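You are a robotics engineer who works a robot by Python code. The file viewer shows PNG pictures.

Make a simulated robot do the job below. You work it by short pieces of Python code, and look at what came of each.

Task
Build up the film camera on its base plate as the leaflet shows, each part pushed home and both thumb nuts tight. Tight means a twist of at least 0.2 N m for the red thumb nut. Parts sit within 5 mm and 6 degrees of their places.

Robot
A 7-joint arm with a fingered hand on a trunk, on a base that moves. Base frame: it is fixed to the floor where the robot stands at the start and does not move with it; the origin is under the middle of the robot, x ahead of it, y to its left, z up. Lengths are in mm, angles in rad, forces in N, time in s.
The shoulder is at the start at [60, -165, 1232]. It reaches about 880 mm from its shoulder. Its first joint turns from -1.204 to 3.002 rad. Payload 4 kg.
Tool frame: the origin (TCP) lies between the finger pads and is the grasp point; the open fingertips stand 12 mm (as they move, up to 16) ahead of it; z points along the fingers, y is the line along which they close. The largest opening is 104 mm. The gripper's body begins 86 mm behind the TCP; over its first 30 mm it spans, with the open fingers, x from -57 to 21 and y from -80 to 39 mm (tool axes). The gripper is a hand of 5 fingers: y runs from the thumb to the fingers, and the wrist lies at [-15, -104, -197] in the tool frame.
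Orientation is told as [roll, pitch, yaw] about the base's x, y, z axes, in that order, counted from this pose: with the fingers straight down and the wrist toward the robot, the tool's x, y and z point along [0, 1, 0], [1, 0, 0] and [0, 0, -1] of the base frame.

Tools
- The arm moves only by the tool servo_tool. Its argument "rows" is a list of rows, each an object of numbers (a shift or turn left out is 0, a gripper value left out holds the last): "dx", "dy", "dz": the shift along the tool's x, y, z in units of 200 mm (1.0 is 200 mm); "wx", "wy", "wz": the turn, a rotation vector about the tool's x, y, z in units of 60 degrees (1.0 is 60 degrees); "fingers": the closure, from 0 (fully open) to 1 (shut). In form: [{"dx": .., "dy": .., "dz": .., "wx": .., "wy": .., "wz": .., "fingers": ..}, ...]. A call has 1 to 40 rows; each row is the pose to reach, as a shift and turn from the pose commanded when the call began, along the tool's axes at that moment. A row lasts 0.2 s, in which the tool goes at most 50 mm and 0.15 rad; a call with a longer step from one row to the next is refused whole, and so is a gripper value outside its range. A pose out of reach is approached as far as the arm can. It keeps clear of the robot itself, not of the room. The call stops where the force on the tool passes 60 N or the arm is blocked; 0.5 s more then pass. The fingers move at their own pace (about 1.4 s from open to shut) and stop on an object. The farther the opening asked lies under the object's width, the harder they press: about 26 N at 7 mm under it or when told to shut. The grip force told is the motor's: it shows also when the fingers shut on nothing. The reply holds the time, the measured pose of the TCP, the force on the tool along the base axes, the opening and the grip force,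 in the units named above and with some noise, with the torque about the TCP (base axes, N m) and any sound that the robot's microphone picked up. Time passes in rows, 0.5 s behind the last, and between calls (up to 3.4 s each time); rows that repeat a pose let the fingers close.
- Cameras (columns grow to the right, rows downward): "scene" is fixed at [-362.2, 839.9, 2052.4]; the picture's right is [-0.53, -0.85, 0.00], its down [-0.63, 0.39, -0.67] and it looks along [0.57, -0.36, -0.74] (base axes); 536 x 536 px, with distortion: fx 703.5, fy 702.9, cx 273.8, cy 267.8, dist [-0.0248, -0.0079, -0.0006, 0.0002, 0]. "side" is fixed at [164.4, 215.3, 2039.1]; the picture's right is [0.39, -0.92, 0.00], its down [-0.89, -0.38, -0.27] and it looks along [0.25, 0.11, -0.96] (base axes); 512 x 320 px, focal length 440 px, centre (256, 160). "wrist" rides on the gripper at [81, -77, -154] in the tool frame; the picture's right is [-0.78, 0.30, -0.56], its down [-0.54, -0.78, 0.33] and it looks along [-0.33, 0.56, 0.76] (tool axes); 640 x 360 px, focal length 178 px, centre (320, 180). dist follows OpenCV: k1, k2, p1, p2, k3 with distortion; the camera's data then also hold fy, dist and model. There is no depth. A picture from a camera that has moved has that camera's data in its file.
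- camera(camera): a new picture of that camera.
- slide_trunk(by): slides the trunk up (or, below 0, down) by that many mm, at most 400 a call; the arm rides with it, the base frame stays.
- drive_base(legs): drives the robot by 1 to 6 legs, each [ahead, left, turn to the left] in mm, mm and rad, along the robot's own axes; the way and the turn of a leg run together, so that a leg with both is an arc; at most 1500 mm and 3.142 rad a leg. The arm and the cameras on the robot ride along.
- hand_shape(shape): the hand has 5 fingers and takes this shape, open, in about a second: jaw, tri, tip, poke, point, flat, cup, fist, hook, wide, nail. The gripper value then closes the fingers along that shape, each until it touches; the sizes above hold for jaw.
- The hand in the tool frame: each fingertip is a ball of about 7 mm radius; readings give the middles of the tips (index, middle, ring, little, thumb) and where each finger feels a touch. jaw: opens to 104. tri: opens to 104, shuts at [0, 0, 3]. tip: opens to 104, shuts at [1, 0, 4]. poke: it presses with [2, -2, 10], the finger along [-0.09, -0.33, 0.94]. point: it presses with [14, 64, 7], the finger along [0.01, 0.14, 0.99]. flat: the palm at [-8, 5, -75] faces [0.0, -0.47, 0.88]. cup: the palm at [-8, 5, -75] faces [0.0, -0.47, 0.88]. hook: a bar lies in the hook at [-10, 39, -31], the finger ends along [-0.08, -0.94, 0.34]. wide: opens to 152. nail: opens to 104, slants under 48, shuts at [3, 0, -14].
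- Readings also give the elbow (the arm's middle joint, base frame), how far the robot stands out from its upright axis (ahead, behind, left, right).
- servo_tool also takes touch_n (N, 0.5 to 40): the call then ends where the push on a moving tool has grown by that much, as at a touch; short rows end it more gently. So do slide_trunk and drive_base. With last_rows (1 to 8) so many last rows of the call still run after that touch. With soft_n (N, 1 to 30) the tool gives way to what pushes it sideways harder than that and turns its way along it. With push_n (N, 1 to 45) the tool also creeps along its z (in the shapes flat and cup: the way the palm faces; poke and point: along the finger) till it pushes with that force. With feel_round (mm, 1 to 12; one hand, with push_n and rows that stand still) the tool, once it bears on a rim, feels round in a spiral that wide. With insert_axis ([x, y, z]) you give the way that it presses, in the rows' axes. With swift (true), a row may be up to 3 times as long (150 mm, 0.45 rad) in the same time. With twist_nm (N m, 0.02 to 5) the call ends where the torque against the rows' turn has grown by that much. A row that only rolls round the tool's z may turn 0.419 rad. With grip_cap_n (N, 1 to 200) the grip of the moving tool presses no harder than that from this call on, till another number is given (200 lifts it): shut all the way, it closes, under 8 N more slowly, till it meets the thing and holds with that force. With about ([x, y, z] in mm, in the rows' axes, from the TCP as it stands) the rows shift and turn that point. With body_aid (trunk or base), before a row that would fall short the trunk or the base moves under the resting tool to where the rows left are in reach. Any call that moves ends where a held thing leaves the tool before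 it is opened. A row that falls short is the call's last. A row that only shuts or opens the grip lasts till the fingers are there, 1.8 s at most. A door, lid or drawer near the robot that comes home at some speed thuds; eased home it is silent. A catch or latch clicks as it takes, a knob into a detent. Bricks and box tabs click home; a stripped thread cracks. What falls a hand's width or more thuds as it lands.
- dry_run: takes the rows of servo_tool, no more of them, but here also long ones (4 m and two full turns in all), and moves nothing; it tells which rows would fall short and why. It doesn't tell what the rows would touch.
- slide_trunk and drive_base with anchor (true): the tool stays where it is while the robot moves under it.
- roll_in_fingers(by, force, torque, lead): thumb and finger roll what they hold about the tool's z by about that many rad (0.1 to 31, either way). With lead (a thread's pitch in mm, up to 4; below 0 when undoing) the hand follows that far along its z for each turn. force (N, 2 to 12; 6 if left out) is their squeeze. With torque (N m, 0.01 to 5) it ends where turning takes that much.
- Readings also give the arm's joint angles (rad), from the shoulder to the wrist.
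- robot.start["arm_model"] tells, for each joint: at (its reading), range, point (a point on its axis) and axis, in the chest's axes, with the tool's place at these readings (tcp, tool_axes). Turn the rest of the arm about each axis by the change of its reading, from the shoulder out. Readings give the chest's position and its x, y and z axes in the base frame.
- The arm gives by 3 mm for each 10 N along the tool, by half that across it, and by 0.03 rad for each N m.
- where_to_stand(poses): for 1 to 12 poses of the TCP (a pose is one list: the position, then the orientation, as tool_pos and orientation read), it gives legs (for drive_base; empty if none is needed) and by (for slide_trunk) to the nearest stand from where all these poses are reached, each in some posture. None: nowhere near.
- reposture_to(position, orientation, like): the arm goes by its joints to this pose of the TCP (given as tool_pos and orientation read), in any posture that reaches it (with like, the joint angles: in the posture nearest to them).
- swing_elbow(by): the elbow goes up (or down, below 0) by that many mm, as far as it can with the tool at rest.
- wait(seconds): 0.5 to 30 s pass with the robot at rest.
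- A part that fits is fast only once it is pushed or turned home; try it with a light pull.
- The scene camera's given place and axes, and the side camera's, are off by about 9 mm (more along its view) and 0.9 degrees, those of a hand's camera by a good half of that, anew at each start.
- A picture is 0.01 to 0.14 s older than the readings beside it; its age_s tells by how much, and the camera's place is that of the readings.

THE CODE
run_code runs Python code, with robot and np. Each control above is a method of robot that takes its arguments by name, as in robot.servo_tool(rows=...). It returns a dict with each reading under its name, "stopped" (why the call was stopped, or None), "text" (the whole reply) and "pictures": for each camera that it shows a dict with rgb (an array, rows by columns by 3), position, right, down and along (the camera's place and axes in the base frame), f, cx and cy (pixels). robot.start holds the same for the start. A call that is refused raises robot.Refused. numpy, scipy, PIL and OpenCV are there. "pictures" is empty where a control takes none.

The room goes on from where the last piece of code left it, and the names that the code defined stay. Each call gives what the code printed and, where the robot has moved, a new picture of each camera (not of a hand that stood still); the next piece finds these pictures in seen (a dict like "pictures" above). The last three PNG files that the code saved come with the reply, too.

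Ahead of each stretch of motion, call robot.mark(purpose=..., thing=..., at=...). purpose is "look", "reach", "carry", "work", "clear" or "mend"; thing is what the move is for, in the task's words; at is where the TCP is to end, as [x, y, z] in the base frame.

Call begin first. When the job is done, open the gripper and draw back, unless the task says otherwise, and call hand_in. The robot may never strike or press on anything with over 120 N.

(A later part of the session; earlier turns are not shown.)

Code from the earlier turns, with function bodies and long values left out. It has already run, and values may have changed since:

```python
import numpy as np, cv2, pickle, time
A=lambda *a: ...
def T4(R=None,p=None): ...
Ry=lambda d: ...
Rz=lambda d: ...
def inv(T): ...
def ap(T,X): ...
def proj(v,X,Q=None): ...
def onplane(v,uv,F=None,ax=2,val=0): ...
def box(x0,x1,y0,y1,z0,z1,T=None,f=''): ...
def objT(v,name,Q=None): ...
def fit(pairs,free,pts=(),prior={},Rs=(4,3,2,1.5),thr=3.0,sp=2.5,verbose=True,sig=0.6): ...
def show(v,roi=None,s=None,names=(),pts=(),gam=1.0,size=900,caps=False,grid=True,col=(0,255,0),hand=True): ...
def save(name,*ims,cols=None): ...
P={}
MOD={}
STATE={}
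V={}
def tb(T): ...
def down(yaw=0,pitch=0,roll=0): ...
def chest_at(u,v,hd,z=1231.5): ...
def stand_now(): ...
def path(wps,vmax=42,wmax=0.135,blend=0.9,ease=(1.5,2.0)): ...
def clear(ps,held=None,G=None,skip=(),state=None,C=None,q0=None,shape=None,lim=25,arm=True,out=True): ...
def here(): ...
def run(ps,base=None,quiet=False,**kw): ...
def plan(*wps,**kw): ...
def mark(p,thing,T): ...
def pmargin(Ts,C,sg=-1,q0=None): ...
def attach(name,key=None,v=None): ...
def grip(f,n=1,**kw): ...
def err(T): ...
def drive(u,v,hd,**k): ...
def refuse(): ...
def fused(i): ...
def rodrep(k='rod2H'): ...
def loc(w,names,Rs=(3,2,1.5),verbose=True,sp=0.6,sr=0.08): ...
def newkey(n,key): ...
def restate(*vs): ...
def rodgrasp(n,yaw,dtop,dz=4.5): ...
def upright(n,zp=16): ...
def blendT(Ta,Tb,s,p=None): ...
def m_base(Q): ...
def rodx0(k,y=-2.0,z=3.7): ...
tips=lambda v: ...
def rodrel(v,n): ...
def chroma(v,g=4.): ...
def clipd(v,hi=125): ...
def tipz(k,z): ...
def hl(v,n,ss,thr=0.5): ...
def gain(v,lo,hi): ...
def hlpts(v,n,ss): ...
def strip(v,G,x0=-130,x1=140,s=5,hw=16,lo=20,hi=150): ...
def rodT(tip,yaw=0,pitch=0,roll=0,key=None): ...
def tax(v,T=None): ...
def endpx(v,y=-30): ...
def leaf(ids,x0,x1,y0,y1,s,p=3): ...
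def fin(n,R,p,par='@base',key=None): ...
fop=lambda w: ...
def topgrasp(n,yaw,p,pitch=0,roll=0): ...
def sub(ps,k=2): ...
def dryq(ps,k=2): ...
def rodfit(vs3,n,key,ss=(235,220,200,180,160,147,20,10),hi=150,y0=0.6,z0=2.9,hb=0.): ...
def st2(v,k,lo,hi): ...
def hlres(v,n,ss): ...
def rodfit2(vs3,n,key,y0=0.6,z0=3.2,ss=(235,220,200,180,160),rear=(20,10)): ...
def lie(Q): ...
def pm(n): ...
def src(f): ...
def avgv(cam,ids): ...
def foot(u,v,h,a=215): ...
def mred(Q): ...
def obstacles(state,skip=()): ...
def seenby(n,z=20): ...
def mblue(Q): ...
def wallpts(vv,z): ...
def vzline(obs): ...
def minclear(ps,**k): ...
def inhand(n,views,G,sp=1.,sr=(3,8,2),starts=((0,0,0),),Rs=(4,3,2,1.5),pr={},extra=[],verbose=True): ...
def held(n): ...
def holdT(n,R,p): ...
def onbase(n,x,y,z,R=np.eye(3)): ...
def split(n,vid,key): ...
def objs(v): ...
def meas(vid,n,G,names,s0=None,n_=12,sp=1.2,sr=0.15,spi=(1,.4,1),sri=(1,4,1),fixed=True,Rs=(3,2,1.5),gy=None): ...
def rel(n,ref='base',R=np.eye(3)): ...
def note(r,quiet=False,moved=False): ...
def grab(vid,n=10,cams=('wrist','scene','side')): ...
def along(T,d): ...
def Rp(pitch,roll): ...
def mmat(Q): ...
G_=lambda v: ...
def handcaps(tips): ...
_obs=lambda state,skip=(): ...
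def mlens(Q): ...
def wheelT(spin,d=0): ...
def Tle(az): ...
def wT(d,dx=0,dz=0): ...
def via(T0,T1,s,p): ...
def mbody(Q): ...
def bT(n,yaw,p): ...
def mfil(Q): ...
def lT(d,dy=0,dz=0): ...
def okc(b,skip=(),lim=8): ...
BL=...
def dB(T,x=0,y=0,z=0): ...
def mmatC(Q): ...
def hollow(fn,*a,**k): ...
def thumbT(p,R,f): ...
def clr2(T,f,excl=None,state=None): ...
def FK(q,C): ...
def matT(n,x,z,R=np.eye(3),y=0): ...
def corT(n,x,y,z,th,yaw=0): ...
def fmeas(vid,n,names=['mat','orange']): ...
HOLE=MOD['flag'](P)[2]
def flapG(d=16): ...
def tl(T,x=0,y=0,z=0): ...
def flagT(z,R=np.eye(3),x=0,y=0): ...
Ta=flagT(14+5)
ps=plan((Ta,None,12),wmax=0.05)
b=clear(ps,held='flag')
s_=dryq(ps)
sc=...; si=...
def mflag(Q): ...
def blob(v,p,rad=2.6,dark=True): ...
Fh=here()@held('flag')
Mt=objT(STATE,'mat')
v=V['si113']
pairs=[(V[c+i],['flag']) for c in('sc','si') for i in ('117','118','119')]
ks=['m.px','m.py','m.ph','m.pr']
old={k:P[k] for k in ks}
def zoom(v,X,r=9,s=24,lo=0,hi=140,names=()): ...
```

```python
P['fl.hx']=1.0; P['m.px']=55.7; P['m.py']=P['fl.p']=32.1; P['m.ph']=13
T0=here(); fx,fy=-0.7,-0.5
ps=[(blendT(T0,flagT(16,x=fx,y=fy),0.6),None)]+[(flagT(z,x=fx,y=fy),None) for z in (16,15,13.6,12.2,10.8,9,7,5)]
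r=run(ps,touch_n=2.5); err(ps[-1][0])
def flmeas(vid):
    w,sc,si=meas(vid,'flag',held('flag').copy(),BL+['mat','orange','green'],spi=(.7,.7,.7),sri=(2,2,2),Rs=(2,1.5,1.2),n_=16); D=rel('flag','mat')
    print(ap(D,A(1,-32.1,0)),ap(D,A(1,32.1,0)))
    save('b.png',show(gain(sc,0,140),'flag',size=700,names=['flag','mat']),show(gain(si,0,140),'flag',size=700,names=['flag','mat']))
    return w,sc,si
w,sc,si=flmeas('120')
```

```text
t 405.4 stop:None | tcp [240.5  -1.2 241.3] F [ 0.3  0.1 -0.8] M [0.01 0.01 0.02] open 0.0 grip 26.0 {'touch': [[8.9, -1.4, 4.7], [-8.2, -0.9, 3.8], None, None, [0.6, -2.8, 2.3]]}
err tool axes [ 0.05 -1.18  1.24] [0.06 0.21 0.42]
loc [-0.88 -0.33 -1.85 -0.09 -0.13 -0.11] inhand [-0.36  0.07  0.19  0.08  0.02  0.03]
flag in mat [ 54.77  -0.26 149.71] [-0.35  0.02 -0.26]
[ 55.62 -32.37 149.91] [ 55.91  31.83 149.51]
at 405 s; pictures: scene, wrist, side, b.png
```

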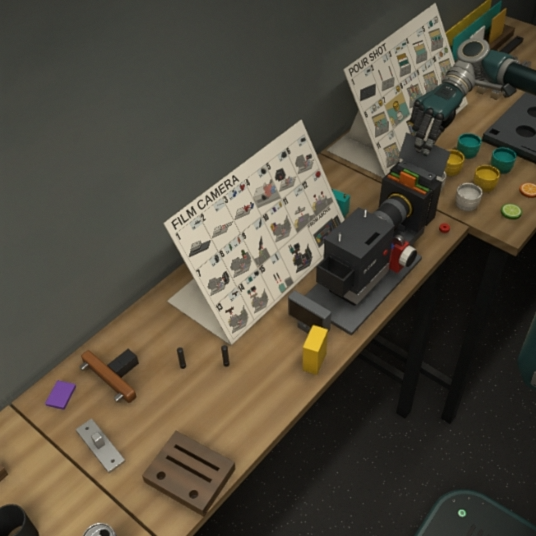

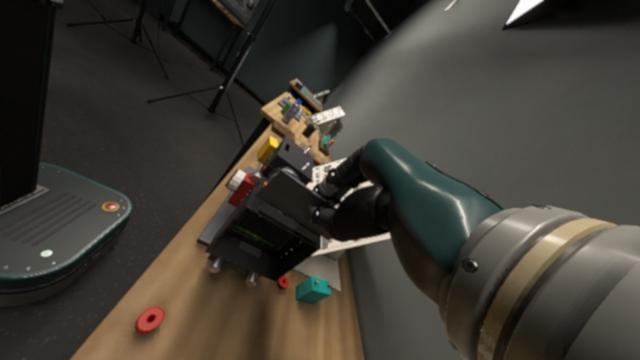

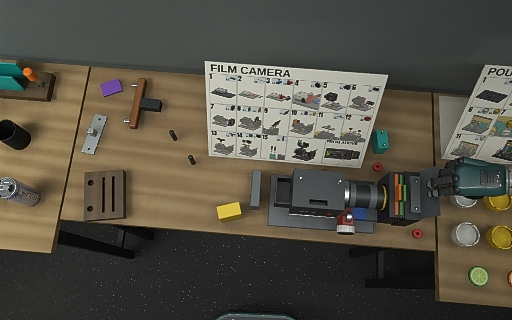

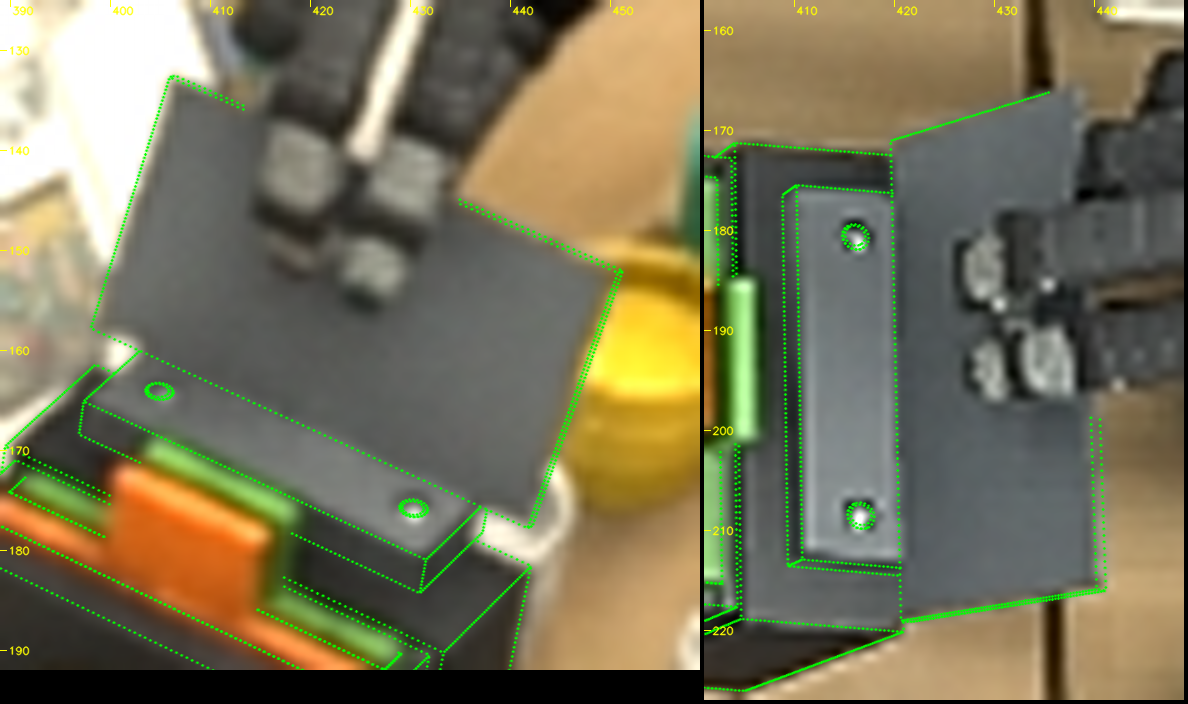

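```python
T0=here(); mark('work','flag',dB(T0,0,0,-4))
r=run([(dB(T0,-0.05*z,0,-z),None) for z in (1.5,3,4.5,6,7.5,9,10.5)],touch_n=10)
w,sc,si=flmeas('121')
```

```text
t 407.4 stop:stopped in row 7: the force on the tool changed by as much as was asked; the commanded pose now lies on the row's line, as far along as the tool got | tcp [240.2  -1.3 239.5] F [ 1.1 -0.3  0.8] M [-0.02 -0.02  0.01] open 0.0 grip 26.0 {'touch': [[8.6, -0.7, 3.8], [-8.8, -1.2, 2.6], None, None, [-0.6, -2.9, 2.8]], 'stopped in row 7': "the force on the tool changed by as much as was asked; the commanded pose now lies on the row's line, as far along as the tool got"}
loc [-0.6  -0.79 -1.99  0.06 -0.14 -0.07] inhand [-0.06  0.14 -0.14 -0.72 -0.11 -0.03]
flag in mat [ 54.53  -0.48 147.79] [-0.2   0.65 -0.23]
[ 55.4  -32.59 147.89] [ 55.67  31.61 147.66]
at 407 s; pictures: scene, wrist, side, b.png
```

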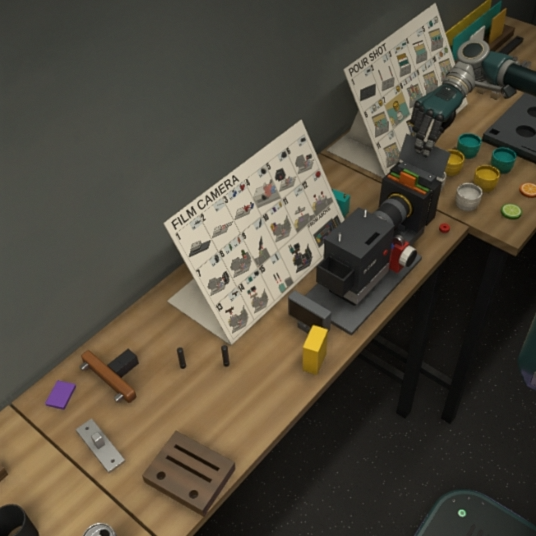

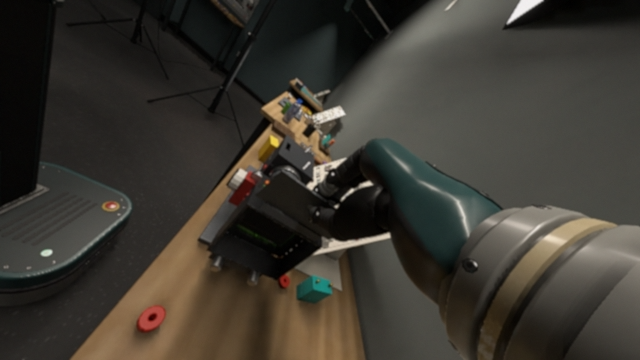

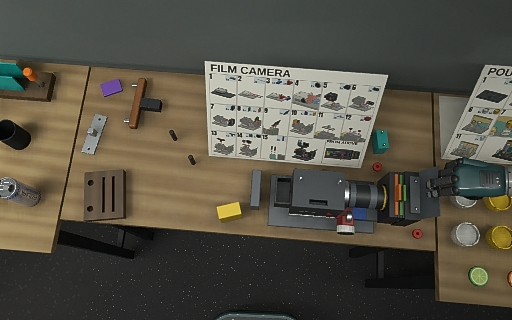

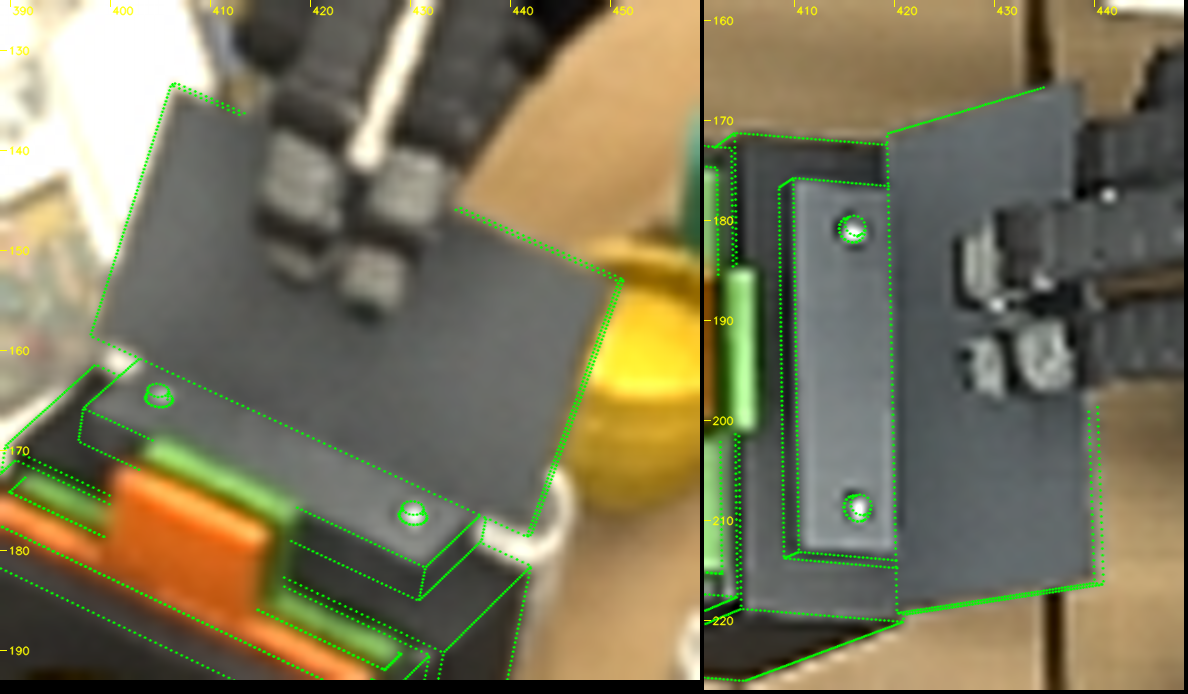

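```python
T0=here()
r=run([(dB(T0,-0.12*z,0,-z),None) for z in (2,4,6,7.5,9,9,9)],touch_n=22); print(inv(T0)@here()[:,3])
w,sc,si=flmeas('122')
```

```text
t 409.1 stop:None | tcp [240.8  -0.5 239. ] F [ 6.5  0.4 16.9] M [-0.03 -0.03  0.04] open 0.0 grip 26.1 {'mean force': [1.63, -5.08, 16.74], 'touch': [[8.7, -0.2, 4.3], [-8.9, -0.6, 3.1], None, None, [-0.5, -1.8, 2.5]]}
[-1.03 -0.25  0.3   1.  ]
loc [ 0.59 -0.87 -1.35  0.08 -0.17 -0.1 ] inhand [-0.17  0.45 -0.57  0.05  0.58 -0.08]
flag in mat [ 54.07  -0.56 147.6 ] [-0.27  0.86 -0.11]
[ 55.   -32.66 147.73] [ 55.13  31.54 147.43]
at 409 s; pictures: scene, wrist, side, b.png
```

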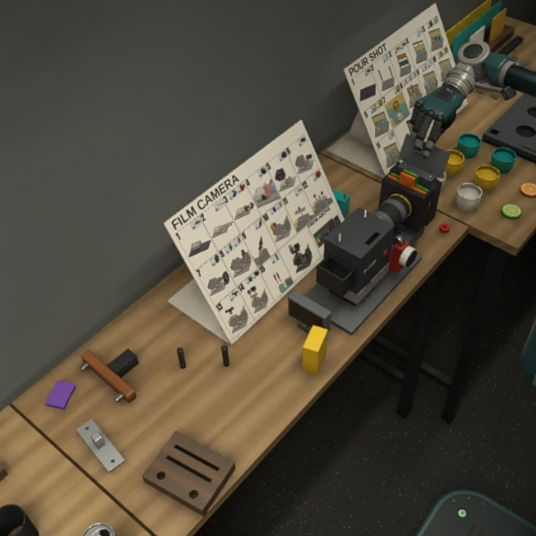

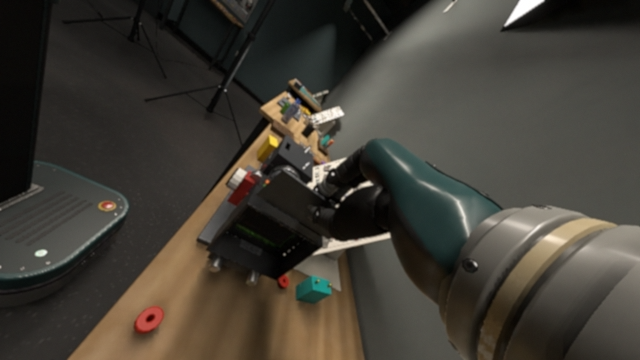

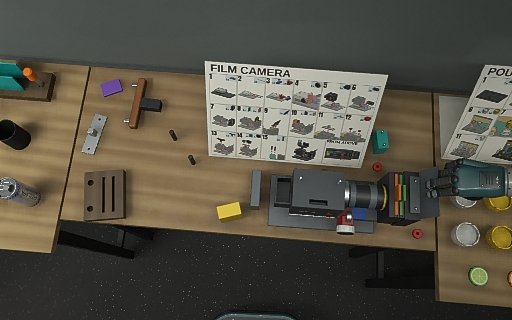

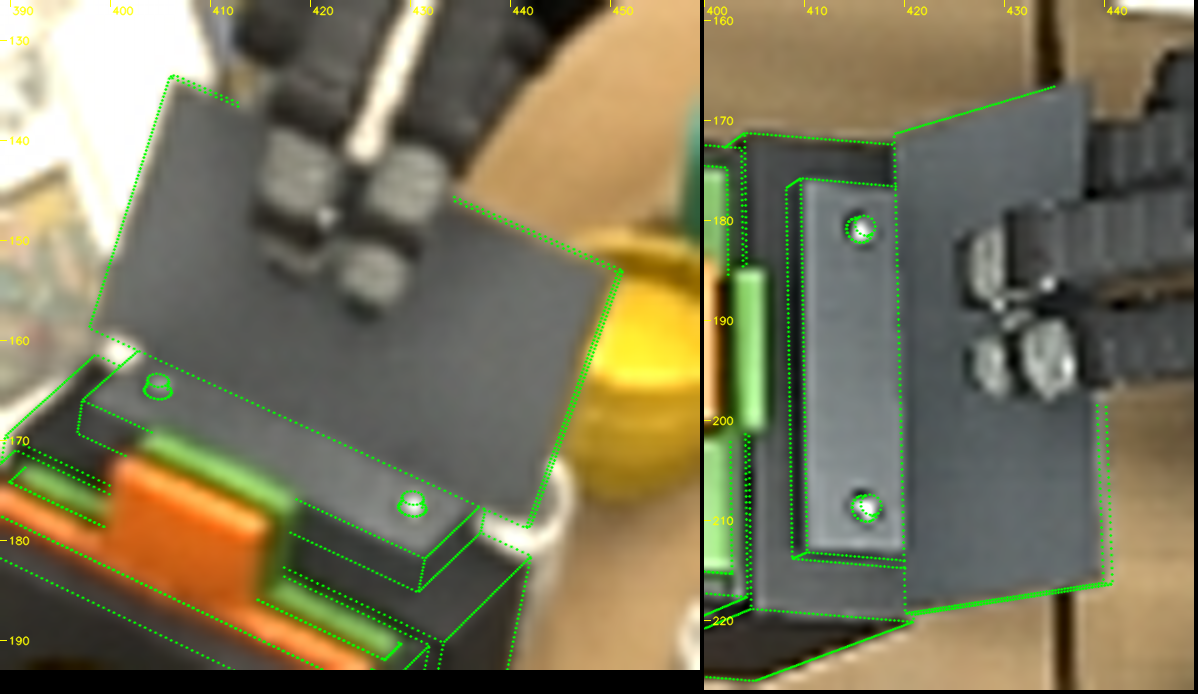

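```python
pm('yel'); pm('body'); pm('mon'); pm('pur')
sb=seenby('yel'); best=[k for k,n in sorted(sb,key=lambda a:-a[1])[:6]]; print(best)
save('a.png',*[show(gain(V[k],0,230),'yel',size=450,names=['yel']) for k in best],cols=3)
save('b.png',show(gain(V['wr99'],5,120),(10,90,200,230),s=5,names=['body']),show(gain(V['wr95'],5,120),(250,190,350,300),s=6,names=['body']),show(gain(V['si113'],5,130),(262,165,300,215),s=14,names=['body']))
```

```text
yel yel0 [-209.1  -52.9    0. ] [ 0.   0.  16.8]
   box [-28.6  28.6 -15.6  15.6   0.   79.3] 
body bodyF [ 0.7 -3.4 69. ] [ 0.   0.  -0.1]
   box [-59.9  59.9 -44.8  44.8   0.  108.8] 
   box [-98.2 -59.9 -33.8  33.8  20.   68.7] 
   cyl [65.7  0.  68.6] z [1. 0. 0.] [32.3 32.3  5.7] 
   box [-19.8  20.1 -36.5 -25.6 108.8 108.8] 
   cyl [-45.2  17.9 118.5] z [0. 0. 1.] [3.  3.  9.7] s
   cyl [ 44.6  17.9 118.5] z [0. 0. 1.] [3.  3.  9.7] s
   cyl [71.4  0.  68.6] z [1. 0. 0.] [23.8 23.8  0. ] 
   box [-94.6 -61.  -29.3  29.3  68.7  68.7] 
mon mon1 [-147.6   14.6    0. ] [ 0.   0.  89.8]
   box [-47.9  47.9 -10.7  10.7  14.3  73.8] 
   box [-19.4  19.4 -17.7  17.7   0.   14.3] 
pur pur0 [-587.   288.9    0. ] [ 0.   0.  25.1]
   box [-27.6  27.6 -19.8  19.8   0.    8.9] 
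['wr116', 'wr115', 'wr34', 'wr33', 'wr114', 'wr66']
at 409 s; pictures: a.png
```

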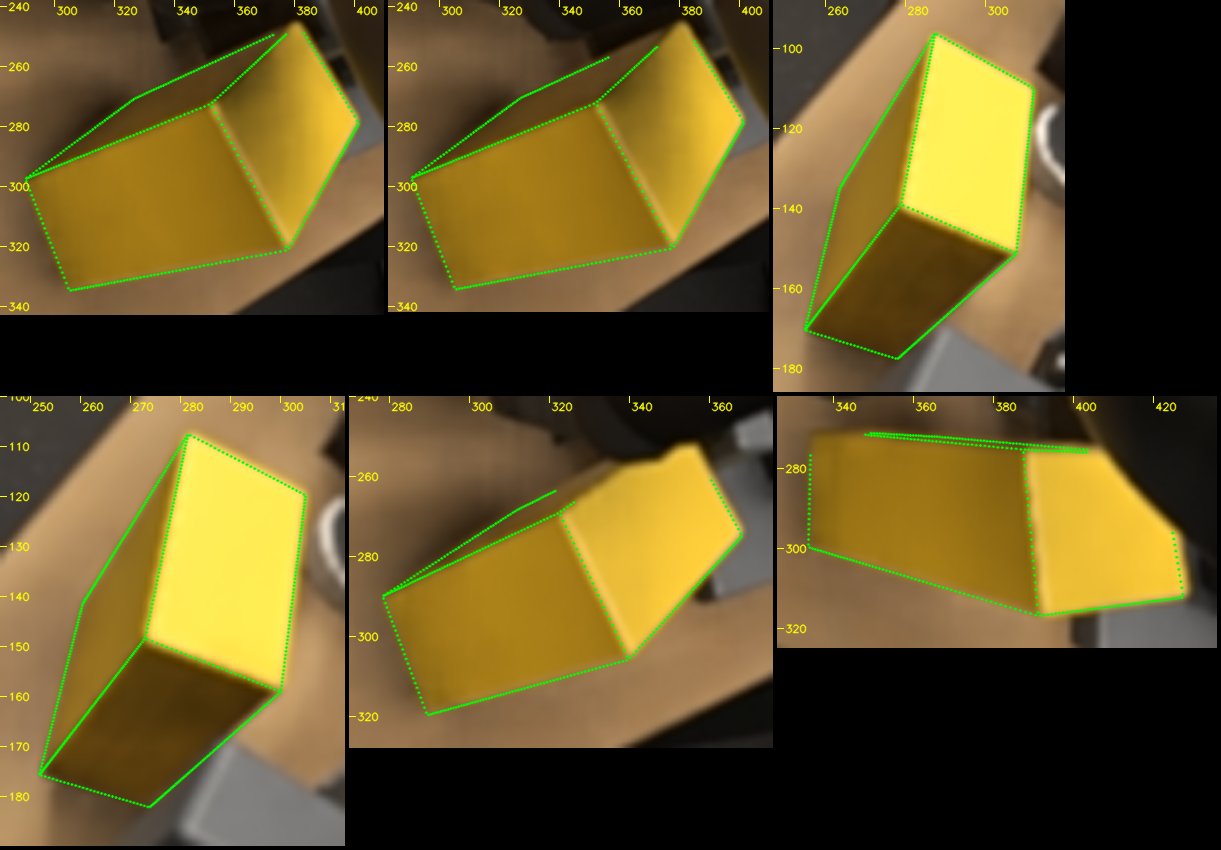

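```python
save('b.png',show(gain(V['wr99'],5,120),(10,90,150,200),s=5,names=['body']),show(gain(V['wr95'],5,120),(260,200,340,290),s=6,names=['body']),show(gain(V['si113'],5,130),(264,168,298,212),s=12,names=['body']))
fin('flag',np.eye(3),(54.5,-0.5,147.3),par='@mat')
C=chest_at(*stand_now())
for yaw in (90,-90):
  for pit in (0,):
    Gy=topgrasp('yel',yaw,(0,0,69),pit); print(yaw,[round(pmargin([Gy],C,sg),2) for sg in (-1,1)])
    clear([(dB(Gy,0,0,30),fop(70)),(Gy,fop(70))],skip=('yel',),arm=False)
Py=objT(STATE,'body')@T4(down(0),(-79.5,0,25+69)); print([round(pmargin([T],C,-1),2) for T in (Py,dB(Py,0,0,60))]); clear([(Py,fop(57)),(Py,fop(70))],arm=False)
```

```text
90 [np.float64(0.81), np.float64(0.78)]
clear(2): mon 3(thumb@1)
-90 [np.float64(0.17), np.float64(0.24)]
clear(2): mon 5(idx@1)
[np.float64(0.47), np.float64(0.46)]
clear(2): body -2(ring@0)
at 409 s; pictures: b.png
```

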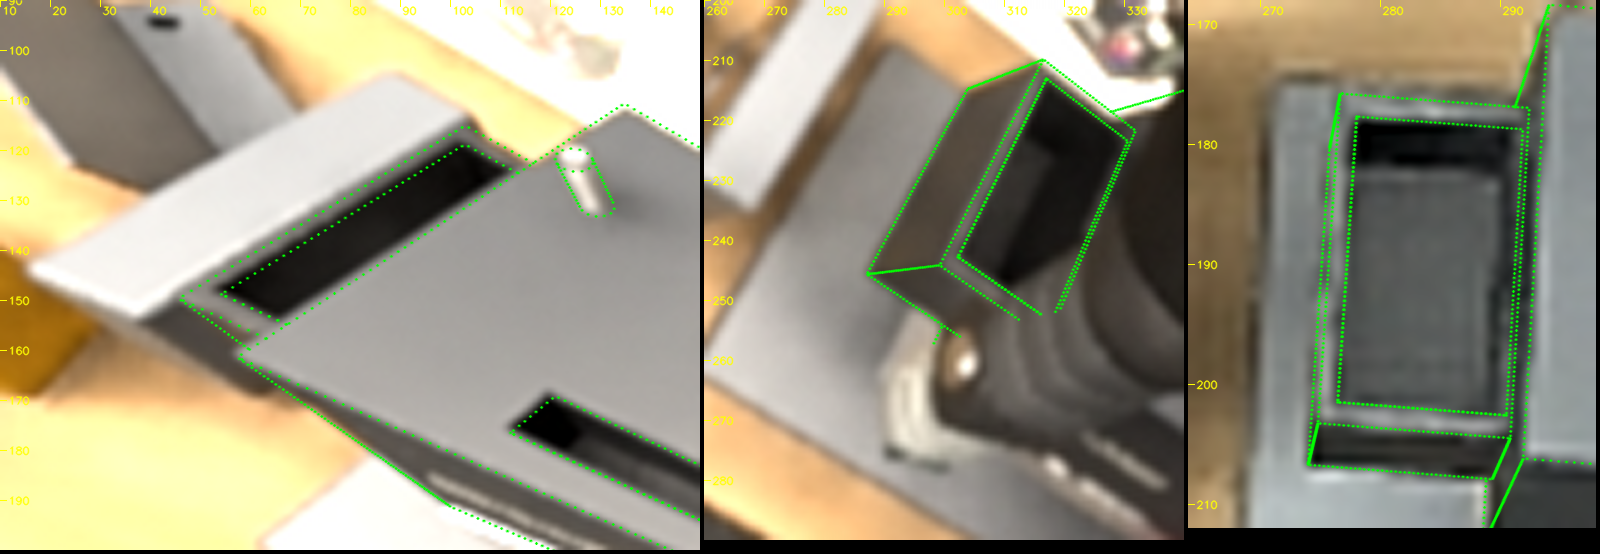

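```python
GY=T4(down(90,-4,-10),(0,-1.5,70.5))
Gy=objT(STATE,'yel')@GY; Py=objT(STATE,'body')@T4(Rz(-90),(-77.8,0,24))@GY
print(np.round(tb(Py),2))
clear([(Gy,fop(68))],skip=('yel',),arm=False); clear([(Py,fop(57)),(Py,fop(70))],arm=False)
T0=here(); U=dB(T0,0.6,0,7.5); Tpre=dB(Gy,0,0,32)
psA=[(dB(T0,0.3,0,4),None),(U,None),(U,fop(14)),(U,fop(28))]
W1=tl(U,z=-38); W2=dB(tl(U,z=-55),-8,0,15)
psB=path([(here(),fop(28)),(W1,fop(30),18),(W2,fop(32)),(via(U,Tpre,0.3,(140,-12,305)),fop(50)),(via(U,Tpre,0.7,(-90,-35,270)),fop(72)),(dB(Gy,-5,-5,110),fop(72)),(Tpre,fop(72),22)]) if 0 else None
mark('clear','flag',W2); r=run(psA)
U=here(); W1=tl(U,z=-36); W2=dB(tl(U,z=-52),-8,0,15)
ps=plan((W1,fop(30),18),(W2,fop(32)),(via(U,Tpre,0.3,(140,-12,305)),fop(50)),(via(U,Tpre,0.7,(-90,-35,270)),fop(72)),(dB(Gy,-5,-5,110),fop(72)),(Tpre,fop(72),22))
b=clear(ps); s_=dryq(ps); print(s_)
if s_=='OK' and okc(b,lim=3.5):
    mark('reach','battery',Gy); r=run(ps)
    w,sc,si=grab('123',10); loc(w,['base','leaf','body','yel','ant1','ant2','rack'],sp=2,sr=.2)
    print(np.round(ap(inv(objT(STATE,'yel'))@here(),np.array(r['fingertips'])),1))
    save('a.png',show(gain(w,0,220),(200,100,420,330),s=4,names=['yel','mon']))
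```

```text
[[ -0.98   0.     0.17 -78.58]
 [ -0.01   1.    -0.07  -3.25]
 [ -0.17  -0.07  -0.98 163.5 ]
 [  0.     0.     0.     1.  ]]
clear(1): mon 6(thumb@0)
clear(2): body 2(mid@1)
t 411.4 stop:None | tcp [239.4  -2.2 235.9] F [0.1 1.  0.1] M [-0.02  0.04 -0.02] open 28.4 grip 0.0 {'mean force': [0.02, -0.01, -0.04]}
clear(21): flag 12(thumb@0), yel 12(idx@20), mon 25(thumb@20) | ik err 0.002, margins [1.49 0.87 0.97 0.68 0.28 0.3  1.32], qend [ 1.34  0.47 -1.6   1.72  1.57 -0.92 -0.71]
OK
t 416.1 stop:None | tcp [-208.6  -56.6  103.5] F [-0.2  0.7 -0.5] M [-0.01 -0.01 -0.01] open 71.0 grip 0.0 
loc [-0.2   0.3  -0.77 -0.39  0.02 -0.34]
[[-43.6 -11.7  96.6]
 [-43.3   5.3  99.7]
 [  2.5  11.3 163.5]
 [  3.   22.1 170.5]
 [ 42.   -2.9 103.4]]
at 416 s; pictures: scene, wrist, side, a.png
```

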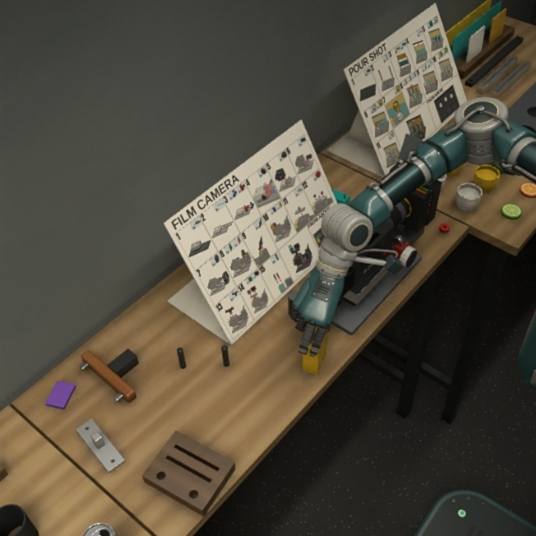

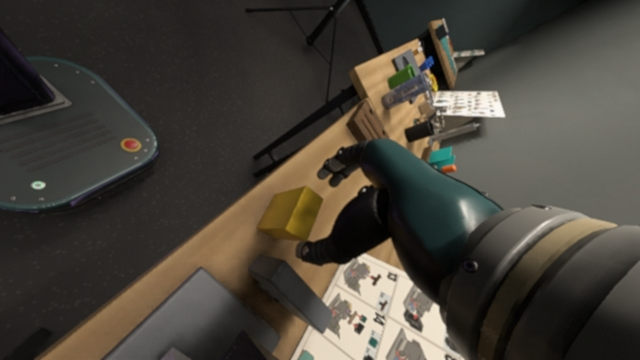

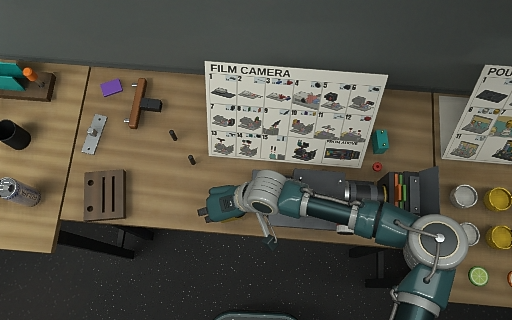

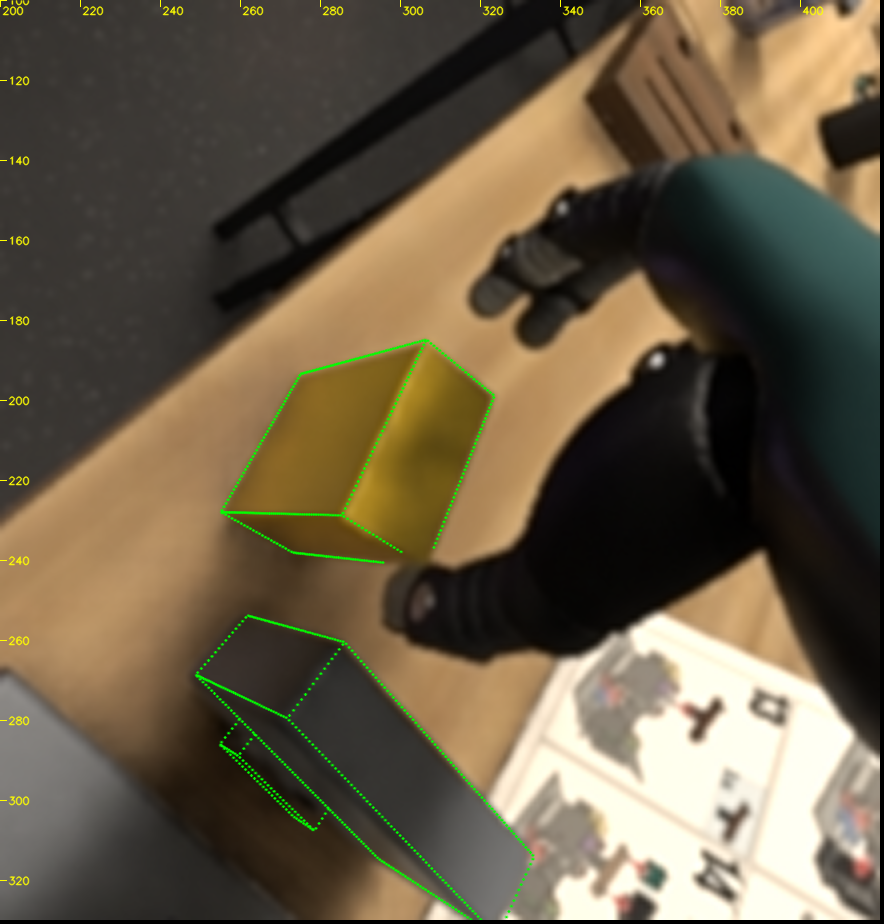

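```python
GY=T4(down(90,-4,-10),(0,-1.2,70.5)); Gy=objT(STATE,'yel')@GY
T0=here(); ps=[(blendT(T0,Gy,s),fop(o)) for s,o in ((0.15,71),(0.3,70),(0.45,69),(0.6,68),(0.75,68),(0.9,68),(1,68))]
r=run(ps,touch_n=3); assert r['stopped'] is None
w,sc,si=grab('124',8); loc(w,['base','leaf','yel','rack'],sp=1,sr=.1); print(np.round(ap(inv(objT(STATE,'yel'))@here(),np.array(r['fingertips'])),1))
r=grip(1,4); print(r['fingertips'])
attach('yel'); G0=held('yel').copy()
w,sc,si=meas('125','yel',G0,['base','leaf','rack'],spi=(1,1,1),sri=(2,2,2),fixed=False)
save('a.png',show(gain(w,0,220),'yel',size=700,names=['yel','mon']))
```

```text
t 418.6 stop:None | tcp [-209.4  -53.2   70.1] F [-1.  -0.5 -0.1] M [0. 0. 0.] open 69.1 grip 0.0 
loc [-0.7   0.51 -0.56 -0.13  0.07 -0.2 ]
[[-42.   -7.9  61.3]
 [-42.4   9.9  65.8]
 [  2.4  15.  129.4]
 [  3.   25.8 136.5]
 [ 42.4   0.6  69.7]]
t 420.3 stop:None | tcp [-210.  -53.   70.] F [ 0.7 -0.   1.4] M [ 0.01  0.02 -0.02] open 48.3 grip 26.5 {'mean force': [-0.02, -0.04, -0.07], 'touch': [[7.5, 29.1, 3.8], [-9.0, 28.9, 3.6], None, None, [0.0, -29.1, 3.5]]}
[[7.9, 33.1, 3.2], [-8.5, 33.4, 4.2], [-25.3, -7.3, -62.0], [-35.9, -8.4, -67.8], [0.2, -33.8, 3.0]]
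loc [-0.4  -0.61 -0.46 -0.22  0.11 -0.26] inhand [-0.52  0.87  0.3   0.44 -0.25  1.77]
at 420 s; pictures: scene, wrist, side, a.png
```

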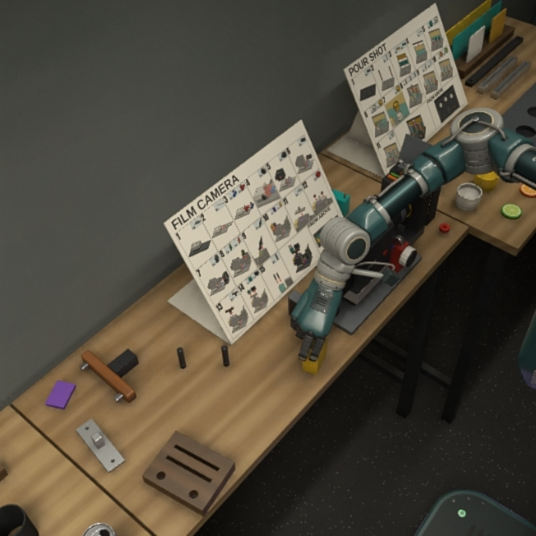

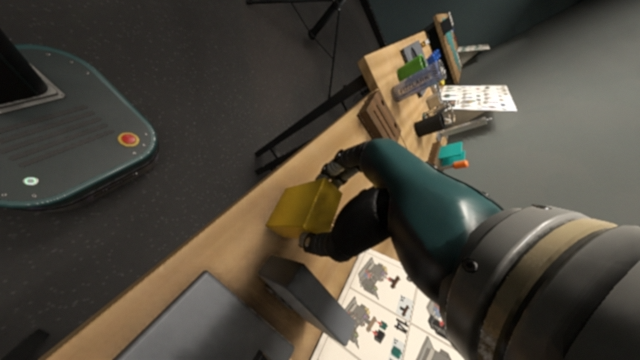

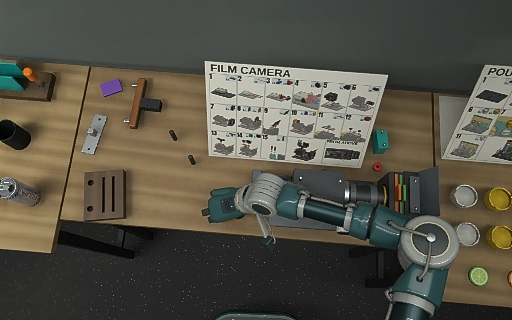

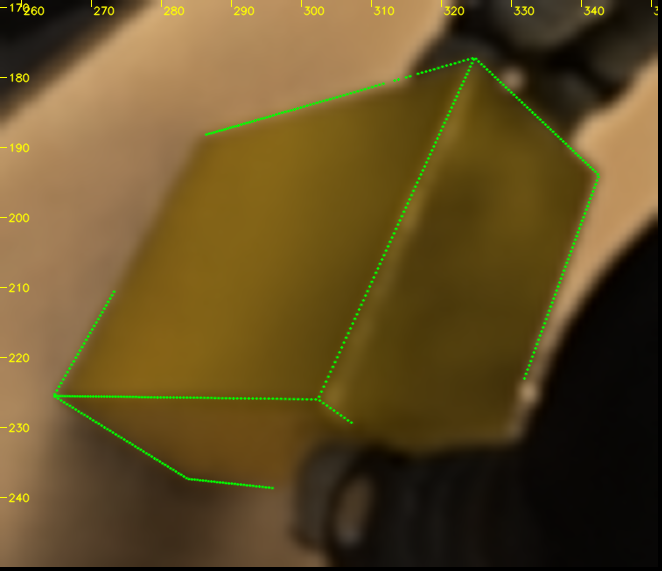

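```python
def yelT(z,x=0,y=0,R=np.eye(3)): return objT(STATE,'body')@T4(R@Rz(-90),(-77.8+x,y,z))@inv(held('yel'))
T0=here(); Ta=yelT(68.7+10,x=-7)
ps=plan((dB(T0,-1,0,15),None,12),(dB(T0,-3,-2,85),None),(via(T0,Ta,0.5,(-190,-35,205)),None),(via(T0,Ta,0.95,(-120,-10,228)),None),(Ta,None,15))
b=clear(ps[2:],held='yel'); s_=dryq(ps); print(s_)
def ymeas(vid,**k):
    w,sc,si=meas(vid,'yel',held('yel').copy(),BL+['mat','orange'],spi=(.7,.7,.7),sri=(2,2,2),n_=12,**k); D=rel('yel','body',Rz(-90))
    save('a.png',show(gain(w,0,170),(230,150,360,290),s=6,names=['yel','body']))
    save('b.png',show(gain(sc,0,200),'yel',size=600,names=['yel','body']),show(gain(si,0,200),'yel',size=600,names=['yel','body']))
    return w,sc,si
if s_=='OK' and okc(b,lim=5):
    mark('carry','battery',yelT(24)); r=run(ps+[ps[-1]])
    w,sc,si=ymeas('126',sp=2,sr=.25)
```

```text
clear(19): body* 9(HELD@18) | ik err 0.001, margins [1.16 0.87 0.74 0.52 1.17 0.56 1.56], qend [ 1.81  0.55 -1.83  1.98  1.1  -1.44  1.44]
OK
t 425.1 stop:None | tcp [-84.6  -4.6 219.2] F [ 0.3  0.4 -2.6] M [0.01 0.02 0.  ] open 46.6 grip 26.0 {'touch': [[8.6, 30.0, 5.3], [-8.9, 29.9, 4.5], None, None, [-0.3, -28.9, 1.8]]}
loc [ 0.27  0.28  0.15 -0.17  0.09 -0.33] inhand [ 0.12 -0.49 -0.44  0.44  0.4  -2.75]
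yel in body [-86.02  -2.14  80.18] [-0.49  0.53  2.82]
at 425 s; pictures: scene, wrist, side, a.png, b.png
```

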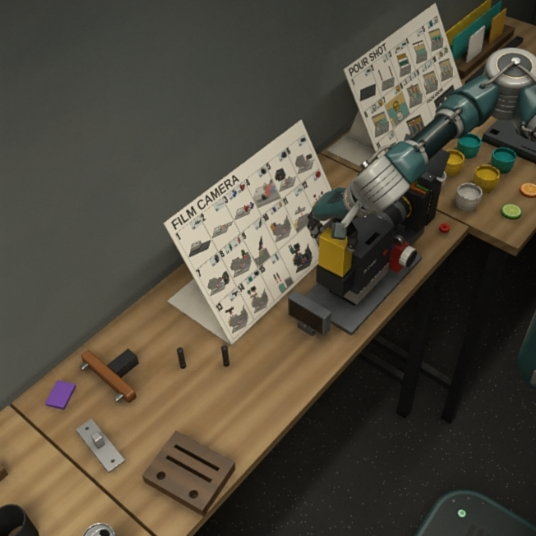

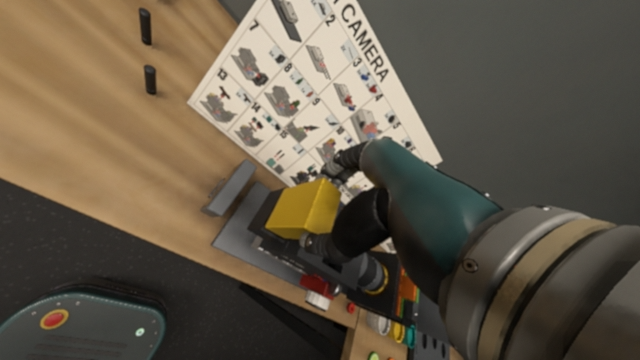

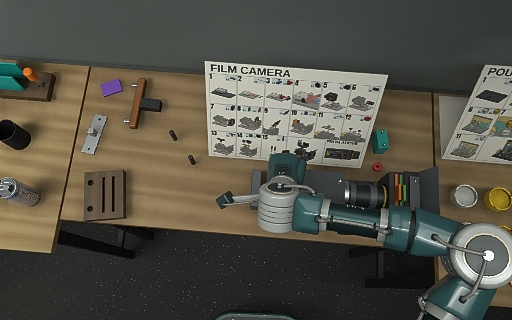

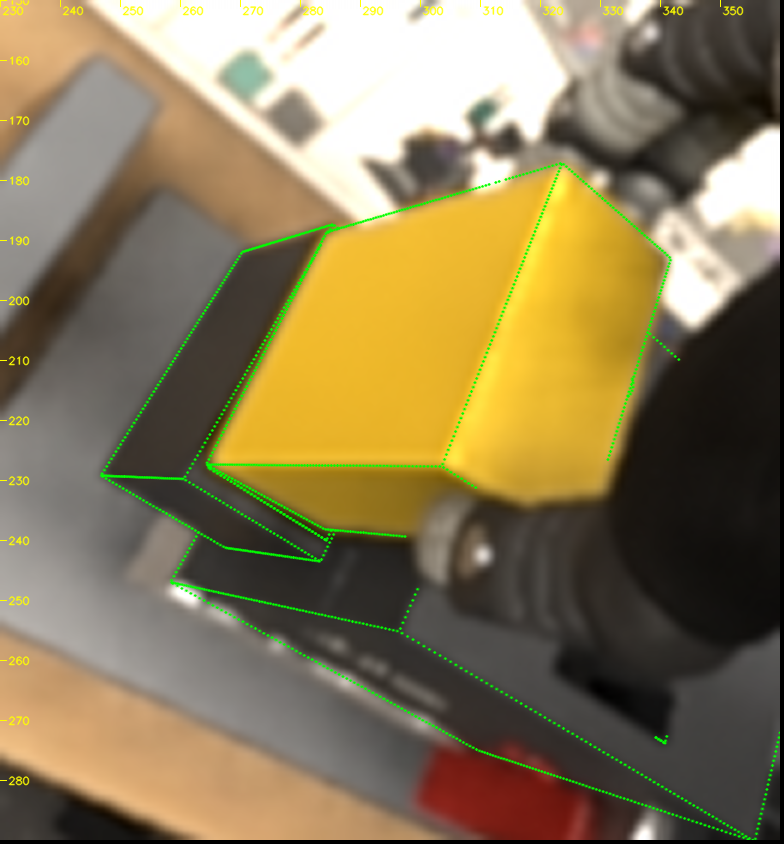

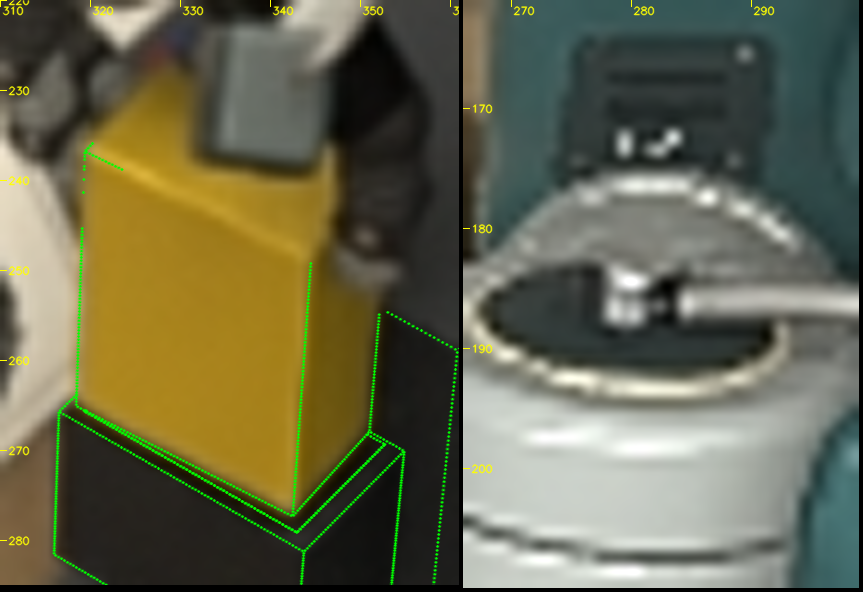

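```python
T0=here(); Ta=yelT(68.7+3,x=-0.2)
r=run([(blendT(T0,Ta,s),None) for s in (0.25,0.55,0.82,0.96,1,1)],touch_n=3)
w,sc,si=ymeas('127',Rs=(2,1.5,1.2))
```

```text
t 426.4 stop:None | tcp [-77.3  -3.2 209.3] F [-0.5  0.5 -2.1] M [-0.01  0.03  0.01] open 46.6 grip 26.0 {'touch': [[8.1, 29.2, 4.5], [-9.0, 28.7, 4.1], None, None, [0.0, -28.2, 3.4]]}
loc [ 0.72 -0.12  0.86 -0.17  0.02 -0.28] inhand [ 0.55 -0.41 -0.7  -0.32 -0.27  0.56]
yel in body [-78.24  -0.67  70.37] [ 0.43 -0.47 -0.68]
at 426 s; pictures: scene, wrist, side, a.png, b.png
```

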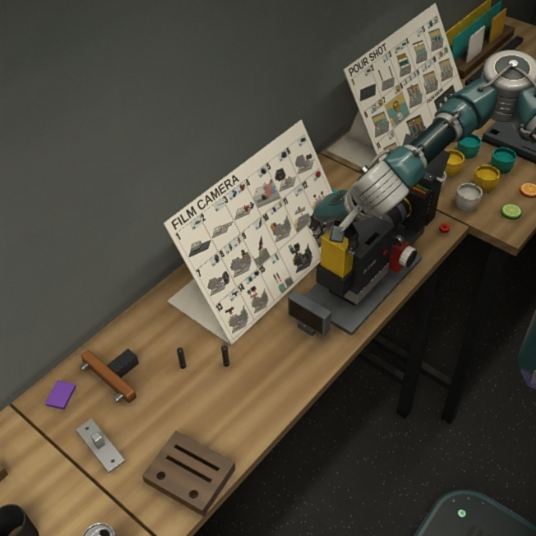

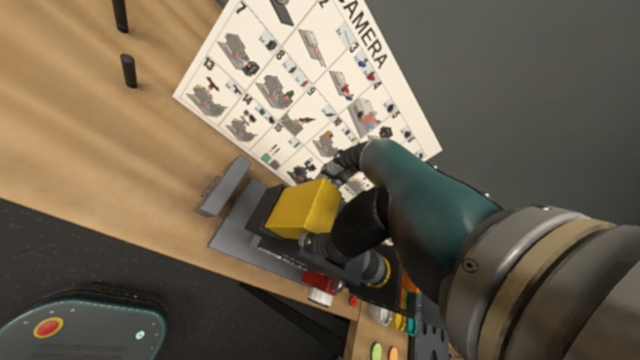

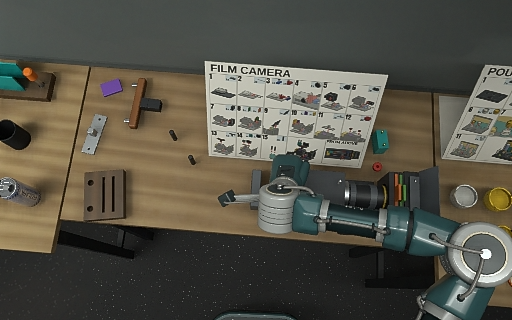

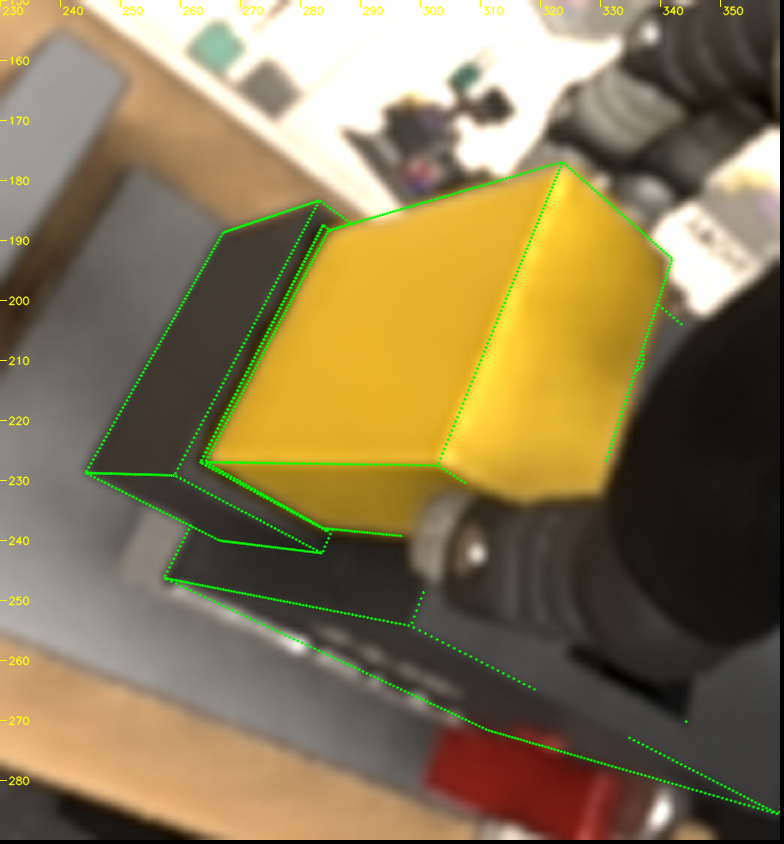

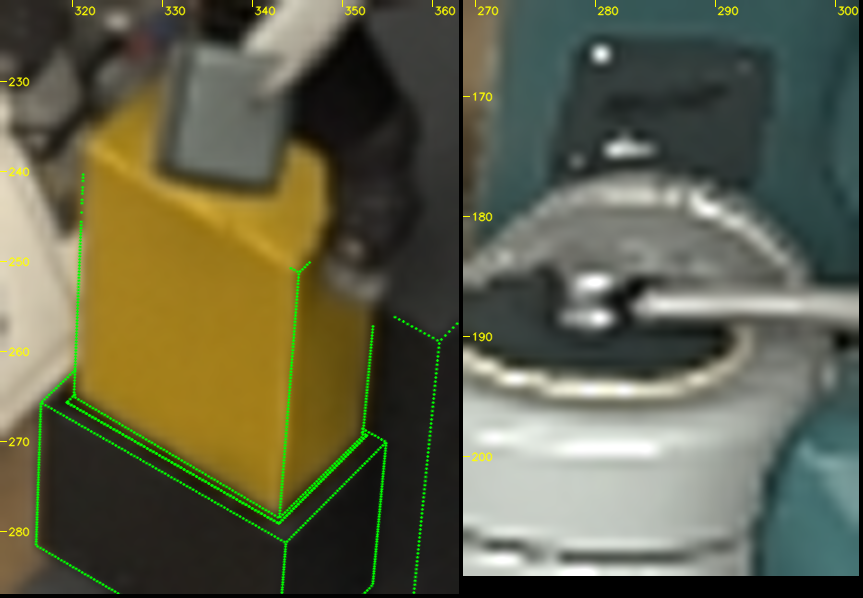

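```python
ps=[(yelT(z,x=-0.1,y=0.1),None) for z in (70.2,69.2,68,66.5,64.5,62,59)]
r=run(ps,touch_n=3); err(ps[-1][0])
if r['stopped'] is None:
    ps=[(yelT(z,x=-0.1,y=0.1),None) for z in (54,49,44,39,34,30,27,25,23,21,19,17)]
    r=run(ps,touch_n=6)
w,sc,si=ymeas('128',Rs=(2,1.5,1.2))
```

```text
t 428.1 stop:None | tcp [-76.8  -3.  197. ] F [-0.3 -0.5 -1.1] M [-0.    0.06  0.  ] open 46.6 grip 25.9 {'touch': [[8.9, 29.6, 5.5], [-9.3, 29.3, 4.8], None, None, [-0.1, -29.3, 3.2]]}
err tool axes [ 0.19 -0.59  0.14] [-0.07  0.08  0.15]
t 430.7 stop:stopped in row 10: the force on the tool changed by as much as was asked; the commanded pose now lies on the row's line, as far along as the tool got | tcp [-77.6  -2.3 165.4] F [-2.1 -0.8 -0.7] M [0.03 0.04 0.  ] open 46.4 grip 25.9 {'touch': [[8.9, 28.9, 4.6], [-9.8, 29.1, 4.1], None, None, [-0.7, -30.8, 3.6]], 'stopped in row 10': "the force on the tool changed by as much as was asked; the commanded pose now lies on the row's line, as far along as the tool got"}
loc [-0.19 -0.21  0.44 -0.02  0.33 -0.27] inhand [-0.75 -0.21 -0.49 -0.91 -1.62 -0.14]
yel in body [-75.83   0.93  28.41] [ 0.81 -1.23  0.32]
at 431 s; pictures: scene, wrist, side, a.png, b.png
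```

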